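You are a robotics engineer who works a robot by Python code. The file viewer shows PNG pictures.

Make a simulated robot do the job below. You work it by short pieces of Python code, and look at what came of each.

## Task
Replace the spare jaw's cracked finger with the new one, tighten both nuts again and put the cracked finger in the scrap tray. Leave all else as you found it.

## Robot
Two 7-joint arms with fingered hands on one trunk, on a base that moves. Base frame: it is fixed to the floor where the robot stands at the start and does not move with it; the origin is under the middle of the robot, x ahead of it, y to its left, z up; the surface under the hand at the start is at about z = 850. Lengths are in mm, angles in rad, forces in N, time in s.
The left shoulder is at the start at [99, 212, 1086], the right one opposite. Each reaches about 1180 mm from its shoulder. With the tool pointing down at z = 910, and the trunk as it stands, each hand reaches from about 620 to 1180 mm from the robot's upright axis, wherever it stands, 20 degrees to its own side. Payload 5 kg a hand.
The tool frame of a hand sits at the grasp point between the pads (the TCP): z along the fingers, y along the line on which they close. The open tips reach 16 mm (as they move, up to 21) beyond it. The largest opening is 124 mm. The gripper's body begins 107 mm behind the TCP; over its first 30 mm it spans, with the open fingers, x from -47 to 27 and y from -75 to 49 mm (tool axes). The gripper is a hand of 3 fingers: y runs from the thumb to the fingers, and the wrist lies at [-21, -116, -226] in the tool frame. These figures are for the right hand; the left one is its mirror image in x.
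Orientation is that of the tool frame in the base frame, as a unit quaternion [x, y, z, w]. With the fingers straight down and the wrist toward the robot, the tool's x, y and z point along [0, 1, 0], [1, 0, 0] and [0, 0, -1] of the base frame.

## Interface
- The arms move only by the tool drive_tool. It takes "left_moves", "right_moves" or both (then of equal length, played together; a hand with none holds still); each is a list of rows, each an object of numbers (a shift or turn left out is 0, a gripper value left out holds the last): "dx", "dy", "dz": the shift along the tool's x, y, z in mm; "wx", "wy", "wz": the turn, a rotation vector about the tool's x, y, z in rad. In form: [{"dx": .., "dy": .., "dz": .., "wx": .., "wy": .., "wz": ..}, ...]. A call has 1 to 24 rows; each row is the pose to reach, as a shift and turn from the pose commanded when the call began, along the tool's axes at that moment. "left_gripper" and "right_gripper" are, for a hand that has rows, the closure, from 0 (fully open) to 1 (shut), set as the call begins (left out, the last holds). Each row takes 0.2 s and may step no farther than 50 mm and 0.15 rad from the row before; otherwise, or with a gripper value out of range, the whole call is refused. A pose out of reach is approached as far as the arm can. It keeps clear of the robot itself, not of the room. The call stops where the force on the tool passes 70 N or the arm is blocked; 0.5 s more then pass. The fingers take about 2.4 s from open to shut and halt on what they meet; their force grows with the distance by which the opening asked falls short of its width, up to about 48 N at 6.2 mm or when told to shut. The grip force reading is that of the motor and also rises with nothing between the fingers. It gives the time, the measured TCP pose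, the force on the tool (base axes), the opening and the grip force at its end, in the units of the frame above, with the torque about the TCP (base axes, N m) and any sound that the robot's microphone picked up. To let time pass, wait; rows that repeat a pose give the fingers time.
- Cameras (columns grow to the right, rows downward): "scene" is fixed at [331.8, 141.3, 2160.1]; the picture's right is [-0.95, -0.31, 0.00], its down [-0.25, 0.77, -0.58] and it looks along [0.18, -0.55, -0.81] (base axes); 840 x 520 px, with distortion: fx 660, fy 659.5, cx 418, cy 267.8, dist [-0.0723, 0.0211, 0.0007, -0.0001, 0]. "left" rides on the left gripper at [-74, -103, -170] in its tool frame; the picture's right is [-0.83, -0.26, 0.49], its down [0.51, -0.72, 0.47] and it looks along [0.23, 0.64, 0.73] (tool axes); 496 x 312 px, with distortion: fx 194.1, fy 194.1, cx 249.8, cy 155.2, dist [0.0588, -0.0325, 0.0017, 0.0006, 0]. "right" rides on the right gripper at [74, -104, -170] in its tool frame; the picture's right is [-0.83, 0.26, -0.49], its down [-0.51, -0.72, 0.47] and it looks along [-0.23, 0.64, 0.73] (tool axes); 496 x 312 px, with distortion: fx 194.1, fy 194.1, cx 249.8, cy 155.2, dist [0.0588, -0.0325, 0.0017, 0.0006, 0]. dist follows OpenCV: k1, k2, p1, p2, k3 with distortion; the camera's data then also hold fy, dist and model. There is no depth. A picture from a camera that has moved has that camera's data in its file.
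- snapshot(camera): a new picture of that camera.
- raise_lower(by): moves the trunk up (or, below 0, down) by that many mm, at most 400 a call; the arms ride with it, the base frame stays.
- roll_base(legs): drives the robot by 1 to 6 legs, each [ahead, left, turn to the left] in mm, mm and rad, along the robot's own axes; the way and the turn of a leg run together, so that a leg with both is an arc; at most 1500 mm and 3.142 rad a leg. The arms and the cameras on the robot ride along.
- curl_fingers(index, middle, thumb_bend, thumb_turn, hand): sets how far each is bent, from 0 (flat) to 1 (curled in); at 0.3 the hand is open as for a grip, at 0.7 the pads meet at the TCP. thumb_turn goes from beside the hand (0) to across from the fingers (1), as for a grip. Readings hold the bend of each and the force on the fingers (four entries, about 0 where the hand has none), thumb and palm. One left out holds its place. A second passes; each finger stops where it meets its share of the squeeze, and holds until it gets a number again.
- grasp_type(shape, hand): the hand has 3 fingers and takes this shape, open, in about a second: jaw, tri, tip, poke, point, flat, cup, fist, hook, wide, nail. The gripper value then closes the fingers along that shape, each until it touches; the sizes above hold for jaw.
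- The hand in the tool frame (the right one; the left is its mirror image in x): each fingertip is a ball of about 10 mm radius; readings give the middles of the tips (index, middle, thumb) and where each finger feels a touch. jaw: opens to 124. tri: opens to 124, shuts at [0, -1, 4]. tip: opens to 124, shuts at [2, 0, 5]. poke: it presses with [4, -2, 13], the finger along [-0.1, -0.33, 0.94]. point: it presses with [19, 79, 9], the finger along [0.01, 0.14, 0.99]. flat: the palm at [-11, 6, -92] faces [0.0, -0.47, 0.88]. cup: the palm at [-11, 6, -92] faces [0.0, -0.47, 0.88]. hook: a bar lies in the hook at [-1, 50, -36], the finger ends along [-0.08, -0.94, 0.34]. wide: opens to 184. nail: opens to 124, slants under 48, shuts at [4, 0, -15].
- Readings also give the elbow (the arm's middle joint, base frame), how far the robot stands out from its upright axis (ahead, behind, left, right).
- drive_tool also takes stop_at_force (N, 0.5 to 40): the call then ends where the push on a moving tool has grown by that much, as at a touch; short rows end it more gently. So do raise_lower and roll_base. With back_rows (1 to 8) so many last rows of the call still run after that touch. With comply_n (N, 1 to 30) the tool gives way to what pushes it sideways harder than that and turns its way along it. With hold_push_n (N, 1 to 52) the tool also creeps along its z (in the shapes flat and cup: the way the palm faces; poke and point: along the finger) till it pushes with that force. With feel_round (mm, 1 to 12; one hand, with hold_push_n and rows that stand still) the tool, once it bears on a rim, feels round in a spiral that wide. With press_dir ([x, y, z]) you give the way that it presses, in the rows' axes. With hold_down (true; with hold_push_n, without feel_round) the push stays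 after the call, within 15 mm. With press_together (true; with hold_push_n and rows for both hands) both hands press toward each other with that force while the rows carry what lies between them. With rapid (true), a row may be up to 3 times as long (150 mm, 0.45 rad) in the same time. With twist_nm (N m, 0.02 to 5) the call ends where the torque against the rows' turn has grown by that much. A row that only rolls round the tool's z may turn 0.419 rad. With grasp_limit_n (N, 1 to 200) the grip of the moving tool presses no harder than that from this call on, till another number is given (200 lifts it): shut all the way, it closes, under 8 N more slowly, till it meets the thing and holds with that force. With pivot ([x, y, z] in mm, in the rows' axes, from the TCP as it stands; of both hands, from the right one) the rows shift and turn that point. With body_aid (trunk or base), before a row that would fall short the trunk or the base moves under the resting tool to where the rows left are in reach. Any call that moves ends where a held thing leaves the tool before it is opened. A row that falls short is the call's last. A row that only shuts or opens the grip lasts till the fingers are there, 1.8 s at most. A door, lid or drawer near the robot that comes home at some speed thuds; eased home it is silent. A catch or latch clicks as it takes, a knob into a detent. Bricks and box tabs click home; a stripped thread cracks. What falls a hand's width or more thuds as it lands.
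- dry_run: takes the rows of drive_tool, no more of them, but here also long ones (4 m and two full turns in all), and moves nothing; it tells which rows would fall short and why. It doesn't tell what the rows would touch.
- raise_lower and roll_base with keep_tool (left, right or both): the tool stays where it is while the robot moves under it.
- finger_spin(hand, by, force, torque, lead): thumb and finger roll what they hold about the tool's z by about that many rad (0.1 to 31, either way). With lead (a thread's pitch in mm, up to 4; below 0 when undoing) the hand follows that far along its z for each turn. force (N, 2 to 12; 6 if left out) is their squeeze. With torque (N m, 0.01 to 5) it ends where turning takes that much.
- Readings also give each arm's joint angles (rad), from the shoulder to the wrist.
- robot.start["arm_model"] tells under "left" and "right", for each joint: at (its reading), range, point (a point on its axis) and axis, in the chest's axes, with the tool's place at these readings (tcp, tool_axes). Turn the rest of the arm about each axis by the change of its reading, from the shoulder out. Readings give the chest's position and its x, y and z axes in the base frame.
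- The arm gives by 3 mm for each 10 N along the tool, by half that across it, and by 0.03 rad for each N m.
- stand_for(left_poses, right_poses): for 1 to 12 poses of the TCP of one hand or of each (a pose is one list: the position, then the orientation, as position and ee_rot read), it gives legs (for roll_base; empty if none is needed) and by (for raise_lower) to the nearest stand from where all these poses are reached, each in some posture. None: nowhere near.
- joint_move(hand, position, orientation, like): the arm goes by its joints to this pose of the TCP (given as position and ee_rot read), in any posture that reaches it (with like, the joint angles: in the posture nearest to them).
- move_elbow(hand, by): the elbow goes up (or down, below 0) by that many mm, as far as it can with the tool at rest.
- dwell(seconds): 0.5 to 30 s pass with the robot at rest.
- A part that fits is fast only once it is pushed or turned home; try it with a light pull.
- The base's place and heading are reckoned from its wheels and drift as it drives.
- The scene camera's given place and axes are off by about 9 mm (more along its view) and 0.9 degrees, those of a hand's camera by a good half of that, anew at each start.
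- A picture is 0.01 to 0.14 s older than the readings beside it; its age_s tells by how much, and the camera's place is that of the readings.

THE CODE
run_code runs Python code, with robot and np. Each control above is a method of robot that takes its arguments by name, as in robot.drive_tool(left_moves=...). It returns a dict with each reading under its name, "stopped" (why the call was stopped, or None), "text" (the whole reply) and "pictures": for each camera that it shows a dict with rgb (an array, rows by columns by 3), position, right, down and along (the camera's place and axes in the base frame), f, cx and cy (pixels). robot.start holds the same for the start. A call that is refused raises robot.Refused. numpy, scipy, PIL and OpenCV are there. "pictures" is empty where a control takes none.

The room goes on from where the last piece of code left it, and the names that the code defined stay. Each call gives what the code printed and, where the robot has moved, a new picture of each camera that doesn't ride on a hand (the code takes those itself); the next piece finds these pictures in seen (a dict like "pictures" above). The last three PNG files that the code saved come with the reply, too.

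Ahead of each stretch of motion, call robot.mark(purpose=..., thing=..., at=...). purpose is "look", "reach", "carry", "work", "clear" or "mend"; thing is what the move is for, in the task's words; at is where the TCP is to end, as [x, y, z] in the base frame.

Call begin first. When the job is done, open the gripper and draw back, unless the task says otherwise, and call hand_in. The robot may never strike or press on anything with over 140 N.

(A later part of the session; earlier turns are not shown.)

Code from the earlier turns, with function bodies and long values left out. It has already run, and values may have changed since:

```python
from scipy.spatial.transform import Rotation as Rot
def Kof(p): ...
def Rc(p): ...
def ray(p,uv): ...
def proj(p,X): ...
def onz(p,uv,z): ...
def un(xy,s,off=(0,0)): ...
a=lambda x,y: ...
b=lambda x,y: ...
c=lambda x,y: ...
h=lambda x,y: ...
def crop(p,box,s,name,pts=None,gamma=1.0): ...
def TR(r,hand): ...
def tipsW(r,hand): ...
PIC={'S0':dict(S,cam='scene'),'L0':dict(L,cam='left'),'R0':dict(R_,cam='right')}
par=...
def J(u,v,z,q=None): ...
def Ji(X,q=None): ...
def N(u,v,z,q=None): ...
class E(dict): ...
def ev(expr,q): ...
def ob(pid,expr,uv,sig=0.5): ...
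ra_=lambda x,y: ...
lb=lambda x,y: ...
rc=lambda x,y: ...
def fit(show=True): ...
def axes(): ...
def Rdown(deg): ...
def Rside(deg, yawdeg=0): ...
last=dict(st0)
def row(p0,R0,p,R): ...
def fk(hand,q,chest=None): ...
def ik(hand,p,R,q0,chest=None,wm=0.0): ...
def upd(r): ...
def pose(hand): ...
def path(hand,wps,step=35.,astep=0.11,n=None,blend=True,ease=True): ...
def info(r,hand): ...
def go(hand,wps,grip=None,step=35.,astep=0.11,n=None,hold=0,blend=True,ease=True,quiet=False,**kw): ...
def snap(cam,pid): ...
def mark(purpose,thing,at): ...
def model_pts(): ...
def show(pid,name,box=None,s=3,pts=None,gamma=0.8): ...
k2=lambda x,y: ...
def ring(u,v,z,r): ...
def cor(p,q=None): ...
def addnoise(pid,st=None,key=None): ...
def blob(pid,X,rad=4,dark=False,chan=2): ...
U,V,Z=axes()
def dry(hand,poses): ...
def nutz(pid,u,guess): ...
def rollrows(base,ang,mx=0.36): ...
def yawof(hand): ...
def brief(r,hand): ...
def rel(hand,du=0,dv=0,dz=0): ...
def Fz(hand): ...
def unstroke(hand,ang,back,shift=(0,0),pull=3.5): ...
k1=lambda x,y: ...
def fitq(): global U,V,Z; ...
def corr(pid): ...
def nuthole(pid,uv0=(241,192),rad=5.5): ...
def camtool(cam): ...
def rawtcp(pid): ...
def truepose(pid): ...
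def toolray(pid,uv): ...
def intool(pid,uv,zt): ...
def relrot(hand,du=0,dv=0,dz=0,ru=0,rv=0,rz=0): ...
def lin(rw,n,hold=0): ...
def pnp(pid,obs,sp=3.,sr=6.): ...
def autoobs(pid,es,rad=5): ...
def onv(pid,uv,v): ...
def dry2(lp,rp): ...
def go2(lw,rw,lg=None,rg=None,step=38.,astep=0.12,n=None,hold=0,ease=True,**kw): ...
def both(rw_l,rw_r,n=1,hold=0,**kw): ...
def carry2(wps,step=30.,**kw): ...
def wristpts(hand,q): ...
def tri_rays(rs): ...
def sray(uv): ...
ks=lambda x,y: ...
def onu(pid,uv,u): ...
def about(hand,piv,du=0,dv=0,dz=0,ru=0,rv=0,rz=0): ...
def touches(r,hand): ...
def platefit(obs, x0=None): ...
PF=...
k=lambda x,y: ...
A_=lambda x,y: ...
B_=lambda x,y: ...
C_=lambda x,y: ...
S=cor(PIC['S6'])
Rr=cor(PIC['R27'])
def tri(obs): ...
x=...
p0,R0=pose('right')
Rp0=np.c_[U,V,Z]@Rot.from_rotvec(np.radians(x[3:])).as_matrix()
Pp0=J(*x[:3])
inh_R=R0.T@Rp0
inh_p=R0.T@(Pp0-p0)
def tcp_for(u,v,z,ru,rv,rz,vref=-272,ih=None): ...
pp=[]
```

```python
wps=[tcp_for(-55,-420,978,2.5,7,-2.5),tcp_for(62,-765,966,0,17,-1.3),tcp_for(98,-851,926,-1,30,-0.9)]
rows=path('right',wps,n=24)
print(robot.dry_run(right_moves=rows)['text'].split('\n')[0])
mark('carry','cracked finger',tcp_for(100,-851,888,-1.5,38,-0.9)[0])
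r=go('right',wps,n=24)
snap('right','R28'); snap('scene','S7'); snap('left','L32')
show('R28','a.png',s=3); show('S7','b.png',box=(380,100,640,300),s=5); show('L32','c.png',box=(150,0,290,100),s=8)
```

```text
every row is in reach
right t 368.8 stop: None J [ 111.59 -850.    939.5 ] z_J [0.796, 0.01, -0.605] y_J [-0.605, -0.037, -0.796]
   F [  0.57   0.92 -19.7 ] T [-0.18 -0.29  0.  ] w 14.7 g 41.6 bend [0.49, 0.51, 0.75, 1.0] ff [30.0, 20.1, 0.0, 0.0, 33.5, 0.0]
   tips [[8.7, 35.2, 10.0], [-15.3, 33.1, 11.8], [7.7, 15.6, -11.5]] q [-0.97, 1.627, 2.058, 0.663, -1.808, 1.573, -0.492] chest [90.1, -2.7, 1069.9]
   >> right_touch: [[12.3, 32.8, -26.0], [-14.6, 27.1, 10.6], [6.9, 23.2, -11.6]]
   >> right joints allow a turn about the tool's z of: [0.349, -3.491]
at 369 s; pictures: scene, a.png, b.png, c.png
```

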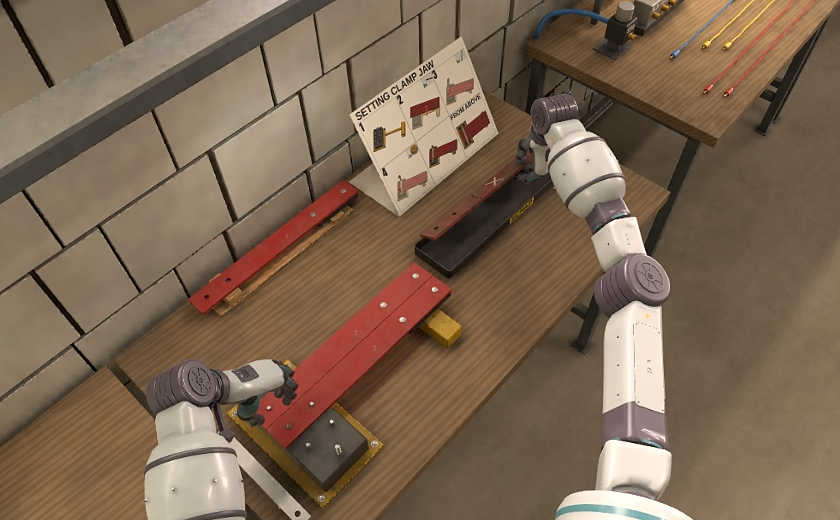

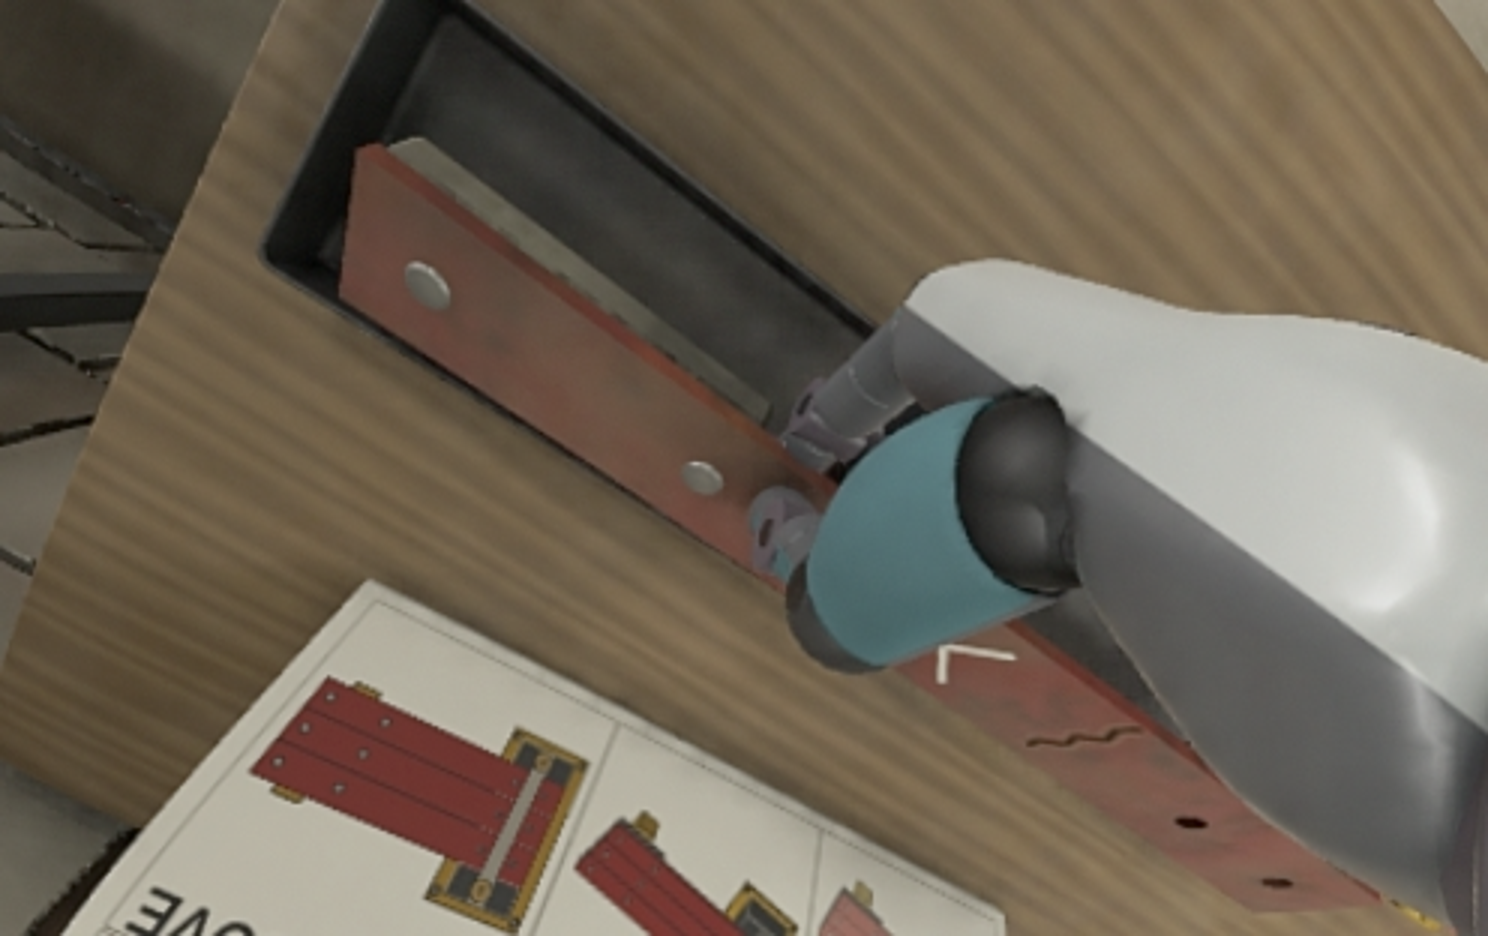

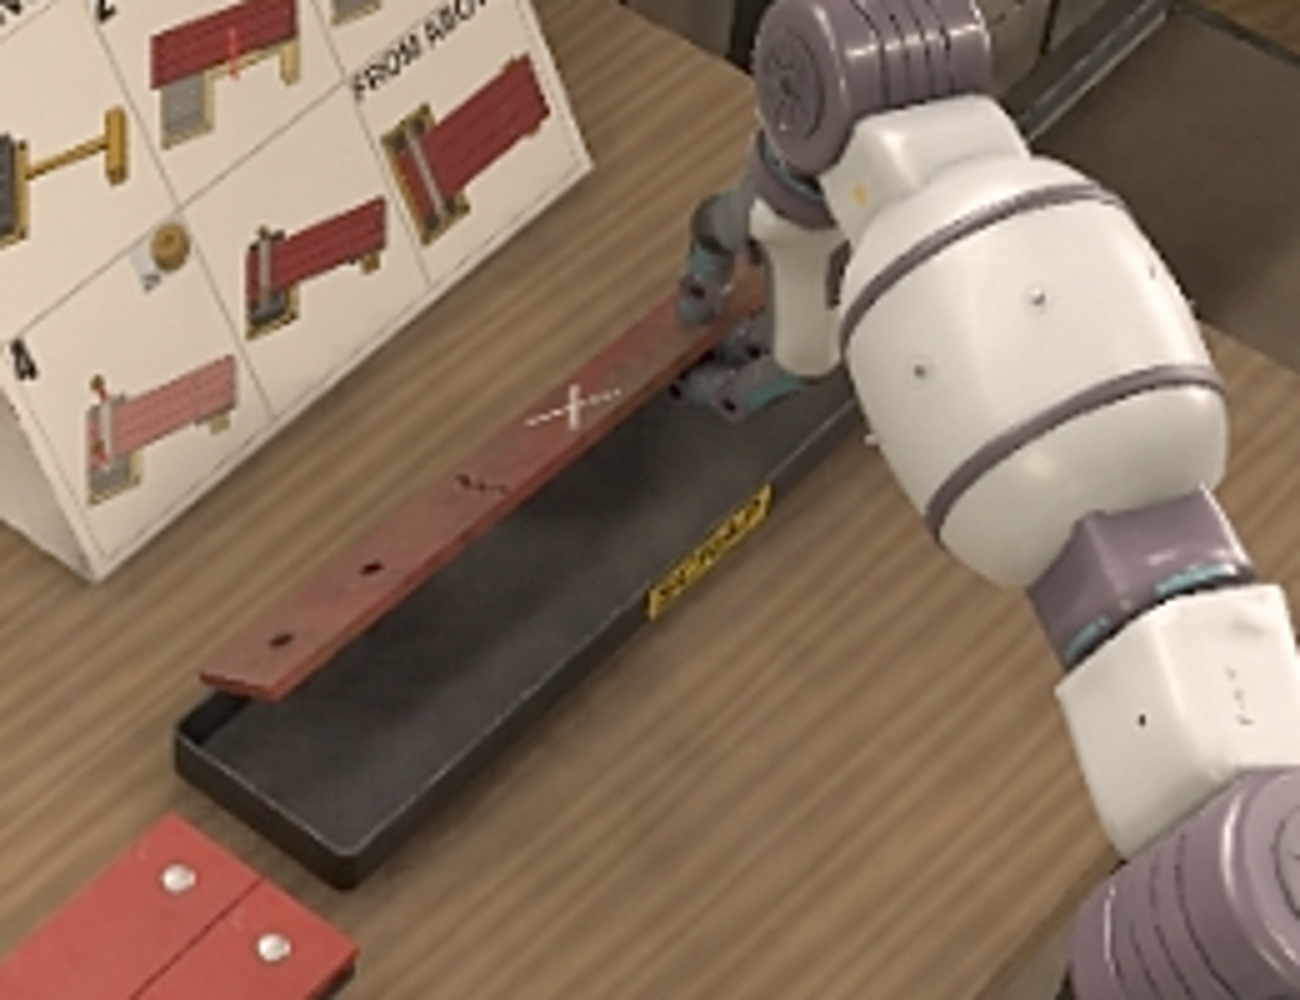

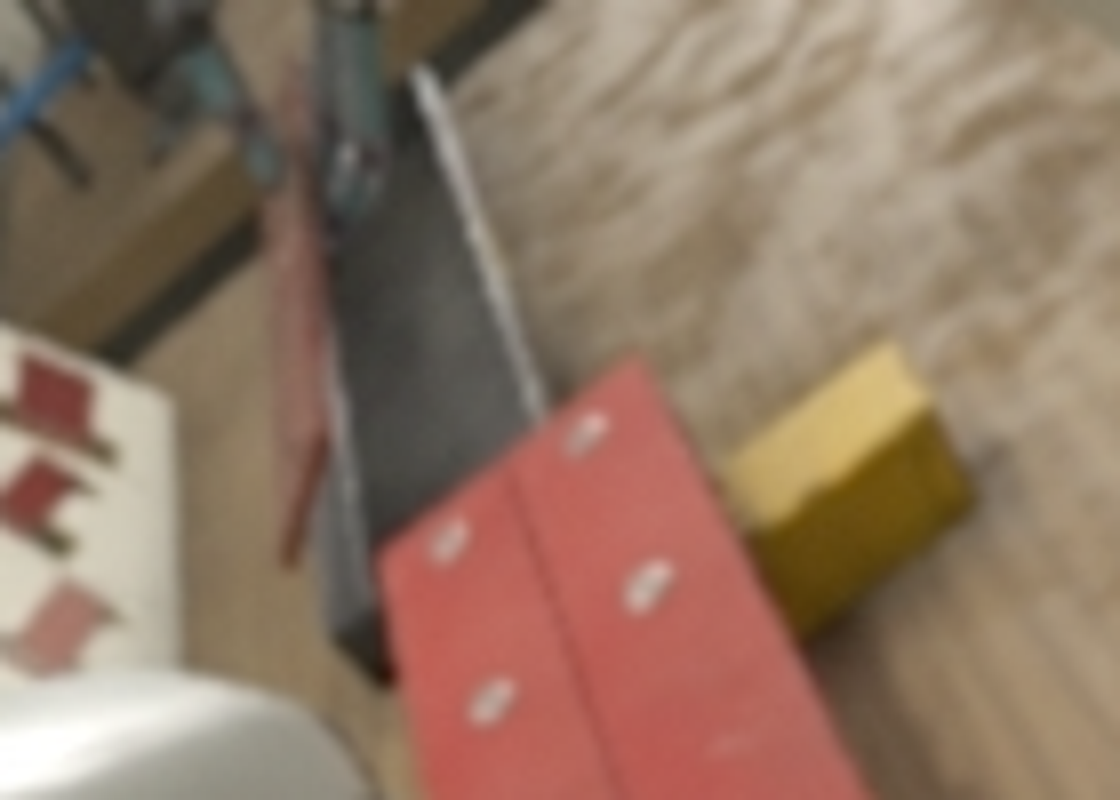

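```python
B5=lambda x,y:un((x,y),5,(380,100)); C8=lambda x,y:un((x,y),8,(150,0))
x,Wp=platefit([('R28',PF['ra'],h(702,477)),('R28',PF['rb'],h(428,285)),('R28',PF['ha'],h(1277,883)),('R28',PF['hb'],h(1191,823)),('R28',PF['tipN'],h(356,150)),('R28',PF['tipF'],h(338,297)),('R28',PF['rootF'],h(1252,912)),
 ('S7',PF['ha'],B5(281,639)),('S7',PF['hb'],B5(373,568)),('S7',PF['X'],B5(574,407)),('S7',PF['rootN'],B5(277,689)),('S7',PF['rootF'],B5(199,676)),('L32',PF['rootF'],C8(283,568))],[100,-780,925,0,30,0])
def corners(Wp):
    for nm,pt in [('rootF',(29,66,0)),('rootN',(-29,66,0)),('rootFb',(29,66,-7.7)),('tipF',(29,-440,0)),('tipN',(-29,-440,0)),('padF1',(27,-299,-24.7)),('padF2',(27,-436,-24.7)),('ref',(0,-272,0))]: print(nm,Ji(Wp(pt)).round(1),end='; ')
    print()
corners(Wp)
Rr=cor(PIC['R28'])
print('rim far-right corner',Ji(onz(Rr,h(258,255),880)),'near rim',Ji(onz(Rr,h(465,0),880)),Ji(onz(Rr,h(875,328),880)),'far rim',Ji(onz(Rr,h(560,452),880)))
def sethold(x):
    global inh_R,inh_p
    p0,R0=pose('right'); Rp0=np.c_[U,V,Z]@Rot.from_rotvec(np.radians(x[3:])).as_matrix(); inh_R=R0.T@Rp0; inh_p=R0.T@(J(*x[:3])-p0)
    e=Rot.from_rotvec(np.radians(x[3:])).as_euler('ZXY',degrees=True); print('euler rz,ru,rv',e,'in hand',inh_p)
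sethold(x)
```

```text
plate [ 102.65 -780.66  923.94    1.23   32.     -2.1 ] sd [0.21 0.3  0.35 0.1  0.6  0.07] maxres px 1.41
  hole a [ 112.08 -548.31  926.36] hole b [ 109.44 -613.37  925.69] tip [   92.91 -1020.63   921.43]
rootF [ 138.  -515.7  911.3]; rootN [  88.9 -514.1  942.1]; rootFb [ 133.9 -515.5  904.8]; tipF [  117.5 -1021.3   906.1]; tipN [   68.3 -1019.6   936.8]; padF1 [ 108.4 -879.6  887.7]; padF2 [  102.9 -1016.5   886.2]; ref [  99.7 -852.6  923.2]; 
rim far-right corner [  129.24 -1062.99   880.  ] near rim [   12.89 -1040.5    880.  ] [  15.84 -855.87  880.  ] far rim [ 134.18 -935.38  880.  ]
euler rz,ru,rv [-2.32  0.6  32.01] in hand [-69.91  15.24   2.98]
at 369 s; pictures: none, as the robot has not moved
```

```python
wps=[tcp_for(101,-853,908,-1,36,-1.0),tcp_for(101.5,-853,884,-1.6,39,-0.8)]
rows=path('right',wps,n=8)
print(robot.dry_run(right_moves=rows)['text'].split('\n')[0])
mark('carry','cracked finger',wps[-1][0])
r=go('right',wps,n=8,stop_at_force=11)
snap('right','R29'); snap('scene','S8')
show('R29','a.png',s=3); show('S8','b.png',box=(380,100,640,300),s=5)
```

```text
every row is in reach
right t 371.4 stop: stopped in row 8 (right hand): the force on the tool changed by as much as was asked; the commanded pose now lies on the row's line, as far along as the tool got J [ 114.1  -847.77  907.1 ] z_J [0.714, 0.002, -0.7] y_J [-0.697, -0.081, -0.712]
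   F [ -0.88   1.47 -13.7 ] T [-0.24 -0.28 -0.01] w 14.6 g 46.0 bend [0.49, 0.52, 0.75, 1.0] ff [31.1, 20.2, 0.1, 0.0, 40.4, 0.0]
   tips [[8.6, 35.9, 9.5], [-15.3, 33.1, 11.8], [7.7, 15.6, -11.5]] q [-0.909, 1.716, 1.957, 0.525, -1.883, 1.607, -0.567] chest [89.7, -2.1, 1073.0]
   >> right_touch: [[12.5, 33.5, -25.4], [-15.2, 25.5, 10.6], [8.4, 23.4, -10.4]]
   >> right joints allow a turn about the tool's z of: [0.175, -3.316]
   >> stopped in row 8 (right hand): the force on the tool changed by as much as was asked; the commanded pose now lies on the row's line, as far along as the tool got
at 371 s; pictures: scene, a.png, b.png
```

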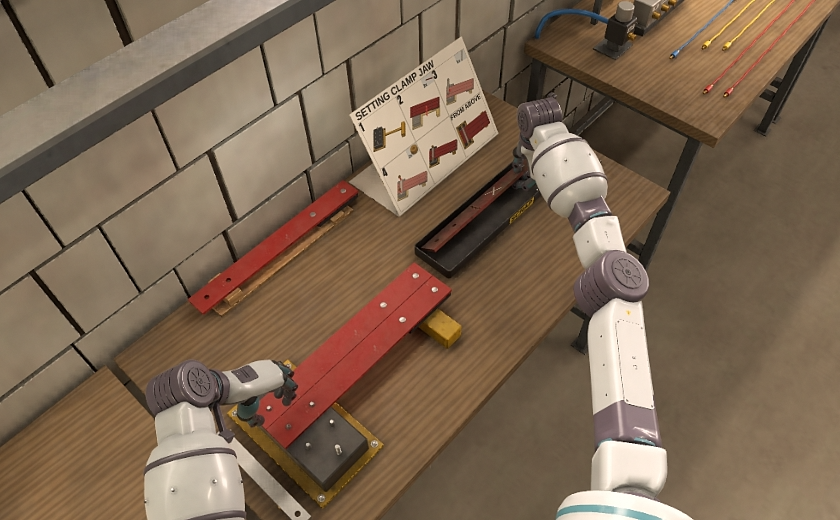

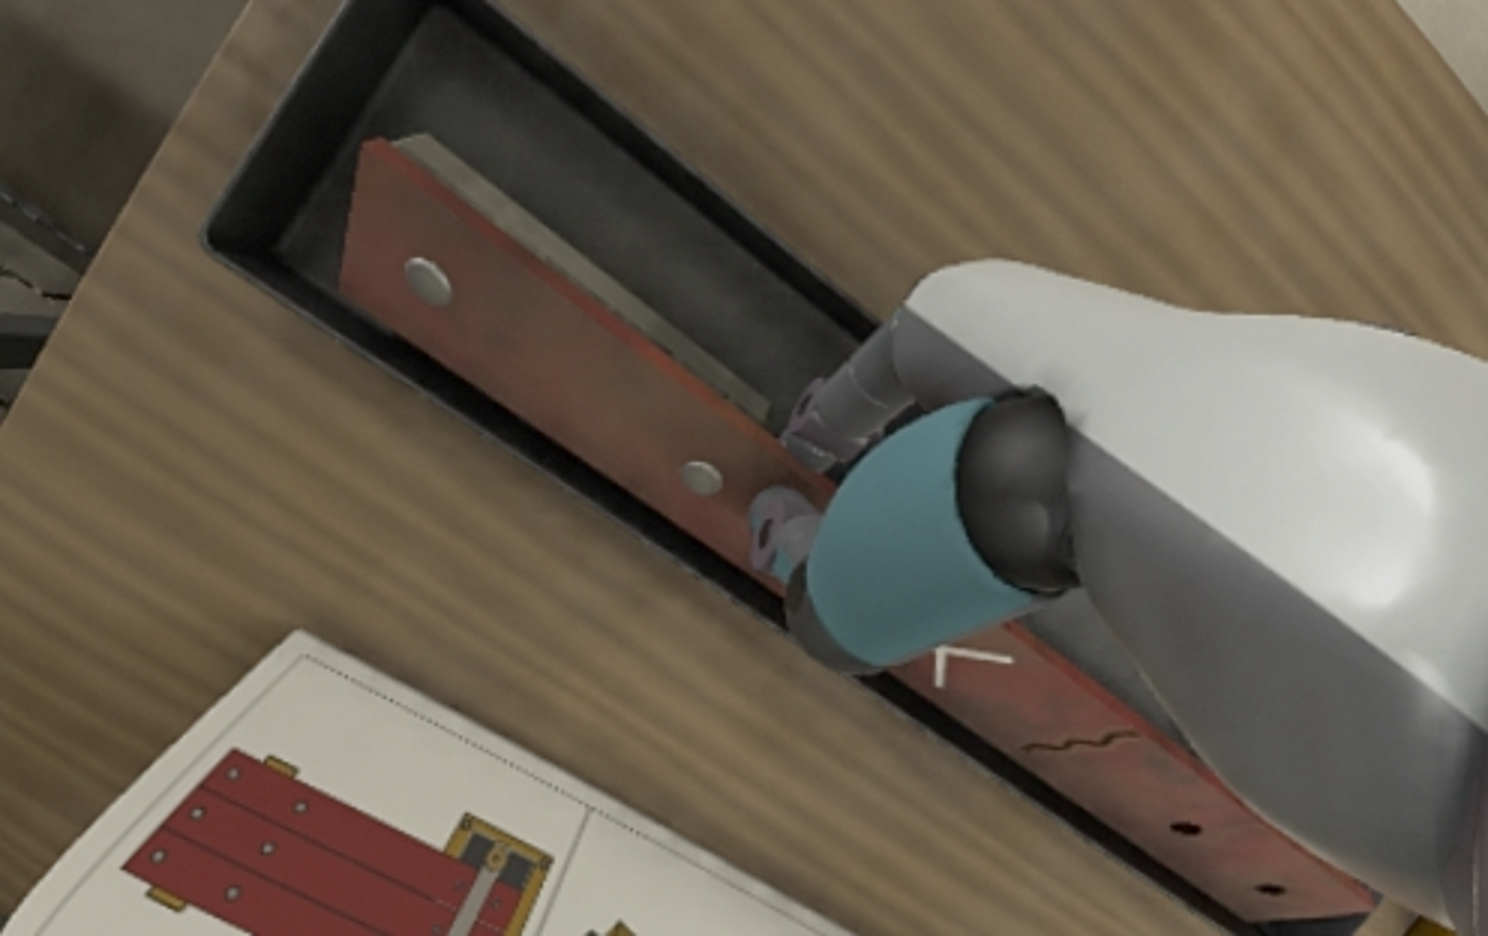

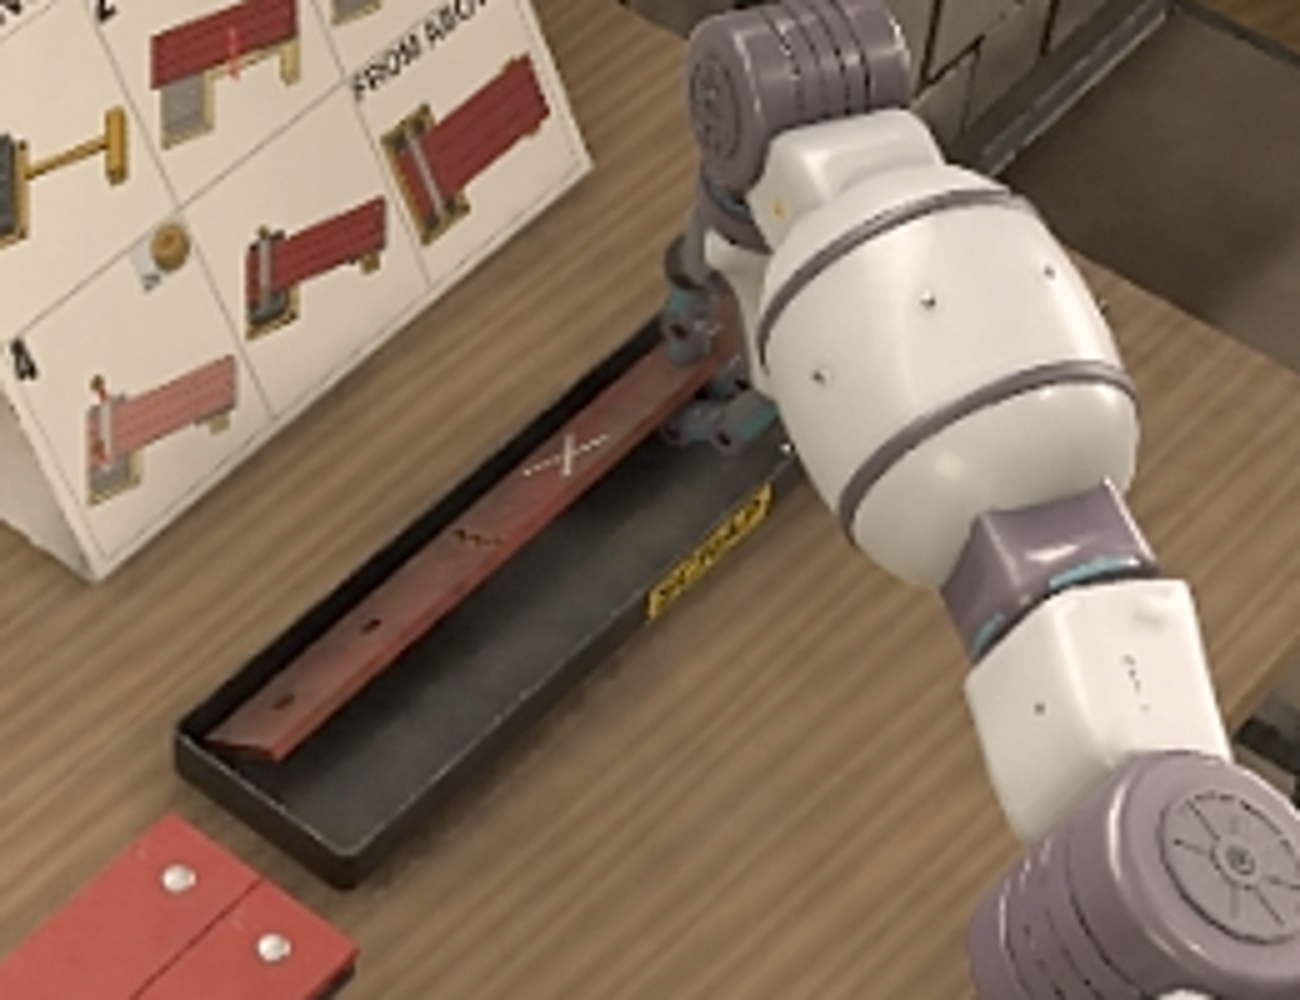

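```python
mark('clear','cracked finger',J(80,-848,965))
r=upd(robot.curl_fingers(index=0.43,middle=0.43,thumb_bend=0.5,hand='right')); info(r,'right')
print(tipsW(last,'right'))
snap('right','R30'); snap('scene','S9')
show('R30','a.png',s=3); show('S9','b.png',box=(380,100,640,300),s=5)
```

```text
right t 372.5 stop: None J [ 109.32 -847.62  910.9 ] z_J [0.717, 0.001, -0.697] y_J [-0.695, -0.072, -0.715]
   F [-5.17 -2.65  5.6 ] T [-0.12  0.24  0.  ] w 76.7 g 8.8 bend [0.37, 0.43, 0.53, 1.0] ff [17.4, 0.1, 0.0, 0.1, 0.1, 0.0]
   tips [[7.9, 59.9, 5.6], [-14.0, 47.9, 9.7], [-2.7, -30.3, 1.4]] q [-0.904, 1.714, 1.957, 0.524, -1.881, 1.614, -0.569] chest [87.6, -0.3, 1072.2]
   >> left_mean force: [0.25, -0.09, 0.13]
   >> right_mean force: [-3.67, 1.18, -1.58]
   >> right_touch: [[3.1, 67.1, 13.8], -, -]
[[  457.86 -1107.24   864.55]
 [  476.45 -1090.7    869.17]
 [  518.8  -1115.95   931.46]]
at 373 s; pictures: scene, a.png, b.png
```

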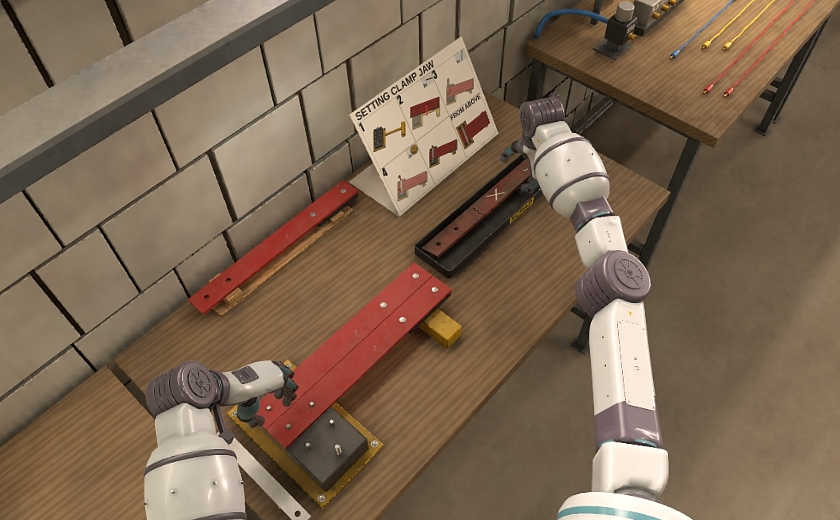

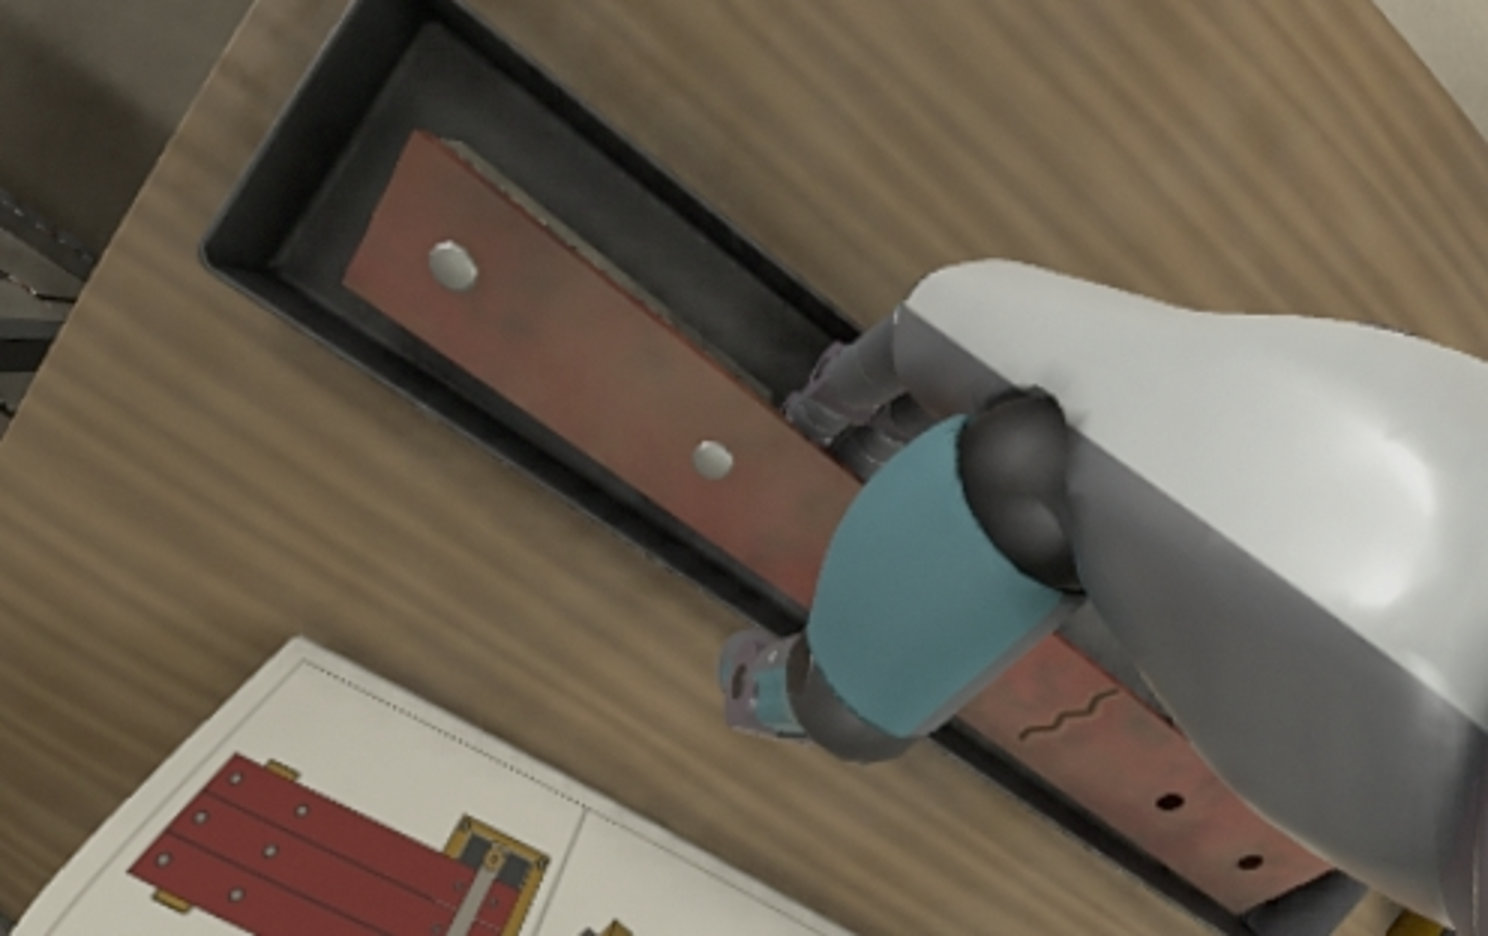

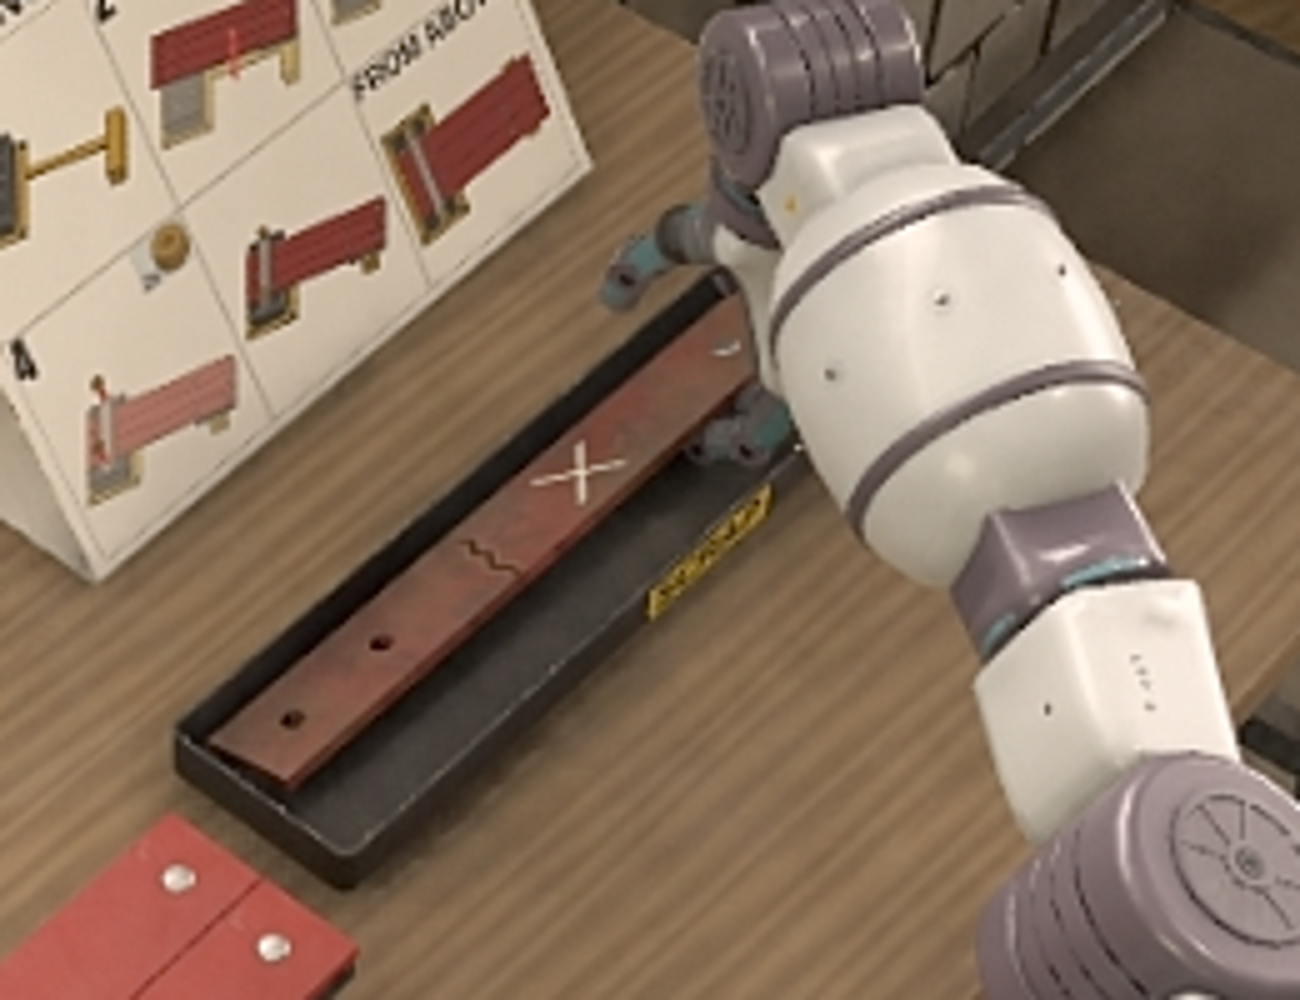

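```python
x,Wp=platefit([('R30',PF['ra'],h(712,459)),('R30',PF['rb'],h(452,265)),('R30',PF['ha'],h(1250,862)),('R30',PF['hb'],h(1170,802)),('R30',PF['tipN'],h(415,132)),('R30',PF['tipF'],h(342,281)),('R30',PF['rootF'],h(1243,912)),
 ('S9',PF['ha'],B5(292,719)),('S9',PF['hb'],B5(380,642)),('S9',PF['X'],B5(580,473)),('S9',PF['rootN'],B5(287,781)),('S9',PF['rootF'],B5(209,741))],[100,-780,880,0,10,0])
corners(Wp); print([Ji(t).round(1) for t in tipsW(last,'right')])
r=robot.snapshot(camera='right'); print({k:r[k] for k in r if k.startswith('right') })
```

```text
plate [  92.19 -779.09  884.24   -1.9    17.97   -2.81] sd [0.22 0.28 0.38 0.12 0.73 0.08] maxres px 2.23
  hole a [ 102.2  -546.93  874.9 ] hole b [  99.4  -611.94  877.51] tip [   81.85 -1018.85   893.88]
rootF [ 131.2 -515.1  864.6]; rootN [  76.1 -512.   882.5]; rootFb [ 128.8 -515.3  857.3]; tipF [  109.4 -1020.2   885. ]; tipN [   54.3 -1017.1   902.8]; padF1 [ 105.9 -880.   856.4]; padF2 [  100.  -1016.7   861.9]; ref [  89.1 -851.   887.1]; 
[array([  72.1, -859.8,  864.6]), array([  82.3, -837.1,  869.2]), array([ 131.2, -842.7,  931.5])]
{}
at 373 s; pictures: none, as the robot has not moved
```

```python
seq=[(-3,6,1),(-7,10,2.5),(-11,12.5,4),(-16,14.5,5.5),(-20,17,7),(-24,22,7.5),(-29,32,7.5),(-36,50,6),(-42,72,3)]
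rows=[relrot('right',du=a_,dz=b_,rv=c_) for a_,b_,c_ in seq]
print(robot.dry_run(right_moves=rows)['text'].split('\n')[0])
r=upd(robot.drive_tool(right_moves=rows,right_gripper=0.0)); info(r,'right')
snap('right','R31'); snap('scene','S10')
show('R31','a.png',s=3); show('S10','b.png',box=(380,100,640,300),s=5)
```

```text
every row is in reach
right t 375.6 stop: None J [  73.17 -848.42  979.  ] z_J [0.684, 0.009, -0.73] y_J [-0.727, -0.077, -0.682]
   F [-0.08  0.18  1.2 ] T [-0.03  0.01  0.03] w 116.8 g 0.0 bend [0.32, 0.3, 0.34, 0.97] ff [0.0, 0.1, 0.1, 0.1, 0.0, 0.1]
   tips [[7.4, 66.4, 5.5], [-14.6, 71.8, 5.2], [-0.3, -73.2, 2.3]] q [-0.688, 1.672, 1.909, 0.621, -2.019, 1.794, -0.562] chest [88.4, -0.2, 1073.5]
   >> right joints allow a turn about the tool's z of: [0.175, -2.443]
at 376 s; pictures: scene, a.png, b.png
```

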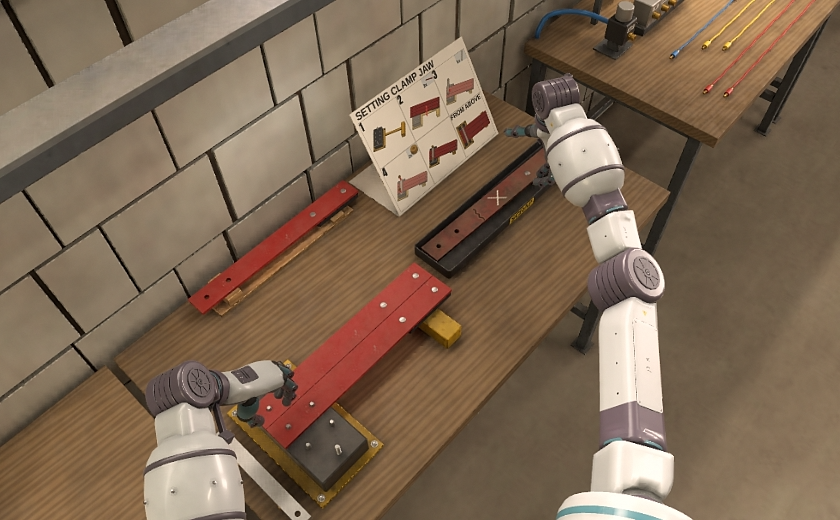

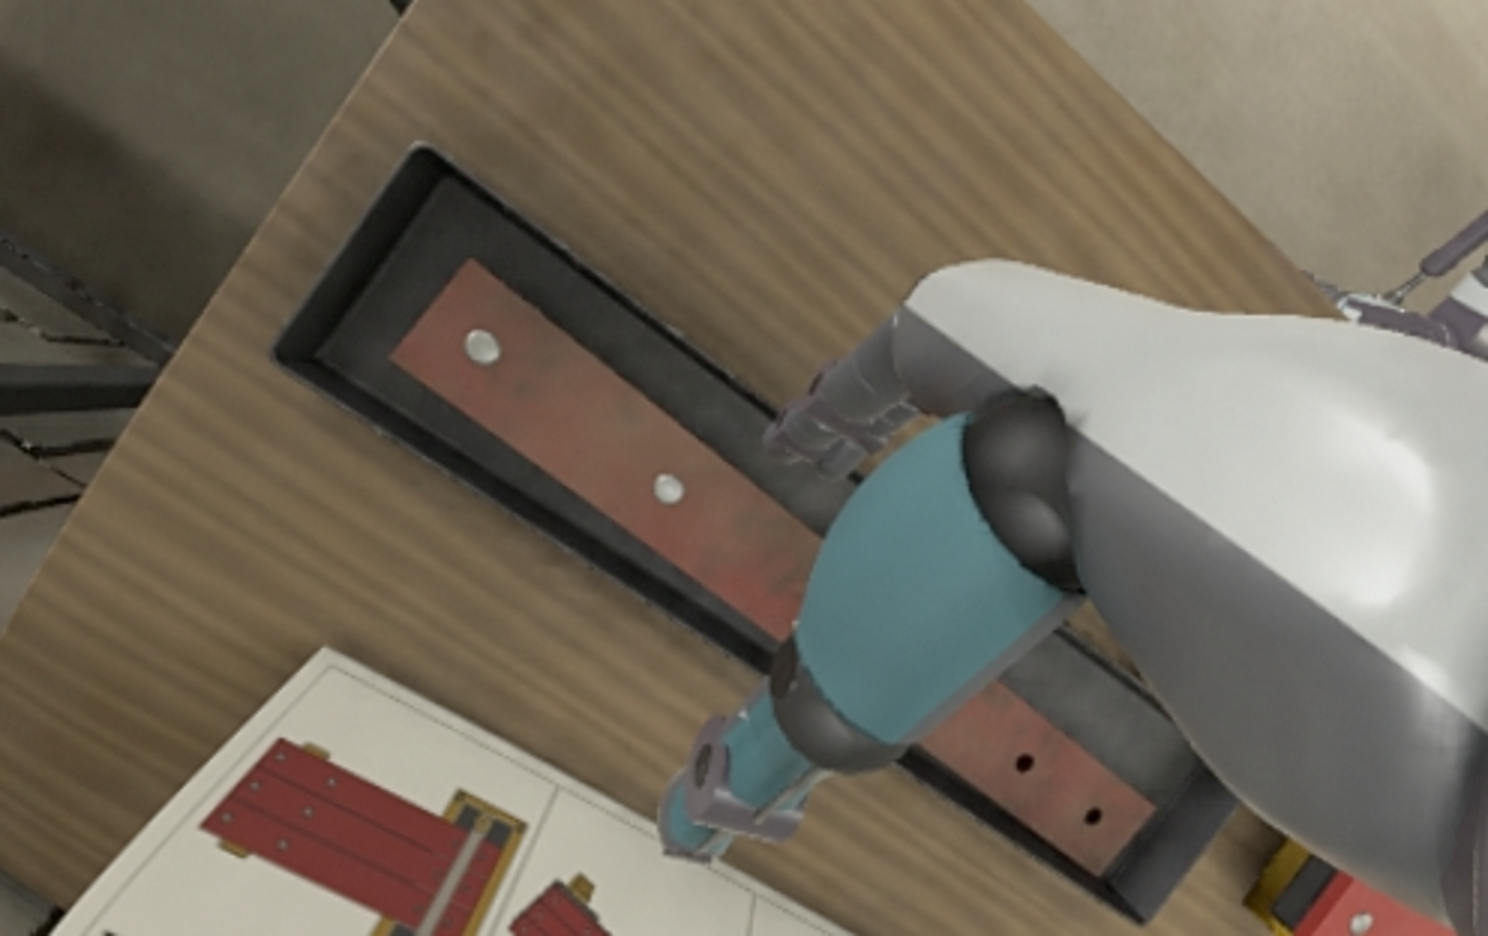

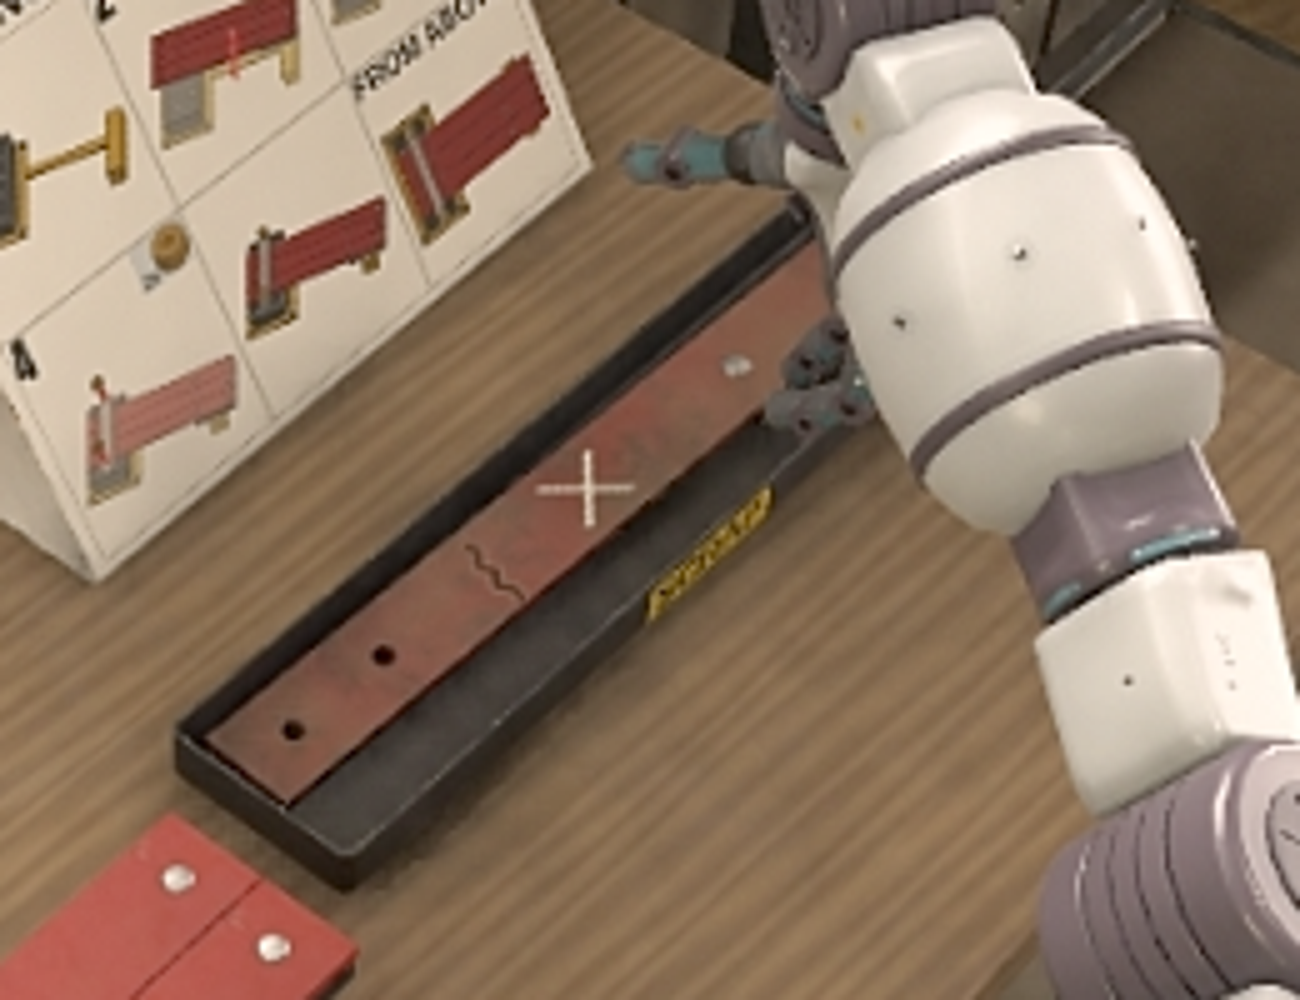

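```python
print(dry('right',[(J(150,-560,1000),Rside(38)),(J(300,-360,945),Rside(31)),(J(406,-360,905),Rside(31)),(J(398,-360,925),Rside(15)),(J(398,-360,990),Rside(12))]))
wps=[(J(135,-590,1000),Rside(39)),(J(225,-400,975),Rside(33)),(J(315,-361,925),Rside(31))]
mark('reach','new finger',J(406,-360,905))
r=go('right',wps,grip=0.665,step=42)
snap('right','R32'); snap('scene','S11')
pts=[N(0,v_,par['nz']) for v_ in (32.6,-32.6,-305.8,-413.5)]+[N(s_*29.1,v_,par['nz']-d_) for s_ in (-1,1) for v_ in (66,-440) for d_ in (0,7.7)]
show('R32','a.png',s=3,pts=np.array(pts)); show('S11','b.png',box=(170,150,430,350),s=5,pts=np.array(pts))
```

```text
every row is in reach
right t 382.1 stop: None J [ 317.32 -361.36  922.2 ] z_J [0.854, -0.004, -0.52] y_J [-0.52, 0.002, -0.854]
   F [-0.25  0.55 -0.4 ] T [ 0.01  0.   -0.01] w 39.0 g 0.1 bend [0.56, 0.57, 0.58, 1.0] ff [0.0, 0.0, 0.0, 0.0, 0.0, 0.1]
   tips [[8.1, 29.6, 5.0], [-14.9, 30.2, 4.8], [-0.1, -31.7, 4.1]] q [-0.822, 2.002, 1.618, 1.117, -1.745, 1.358, 0.41] chest [90.1, 0.2, 1068.2]
   >> right joints allow a turn about the tool's z of: [2.094, -1.92]
at 382 s; pictures: scene, a.png, b.png
```

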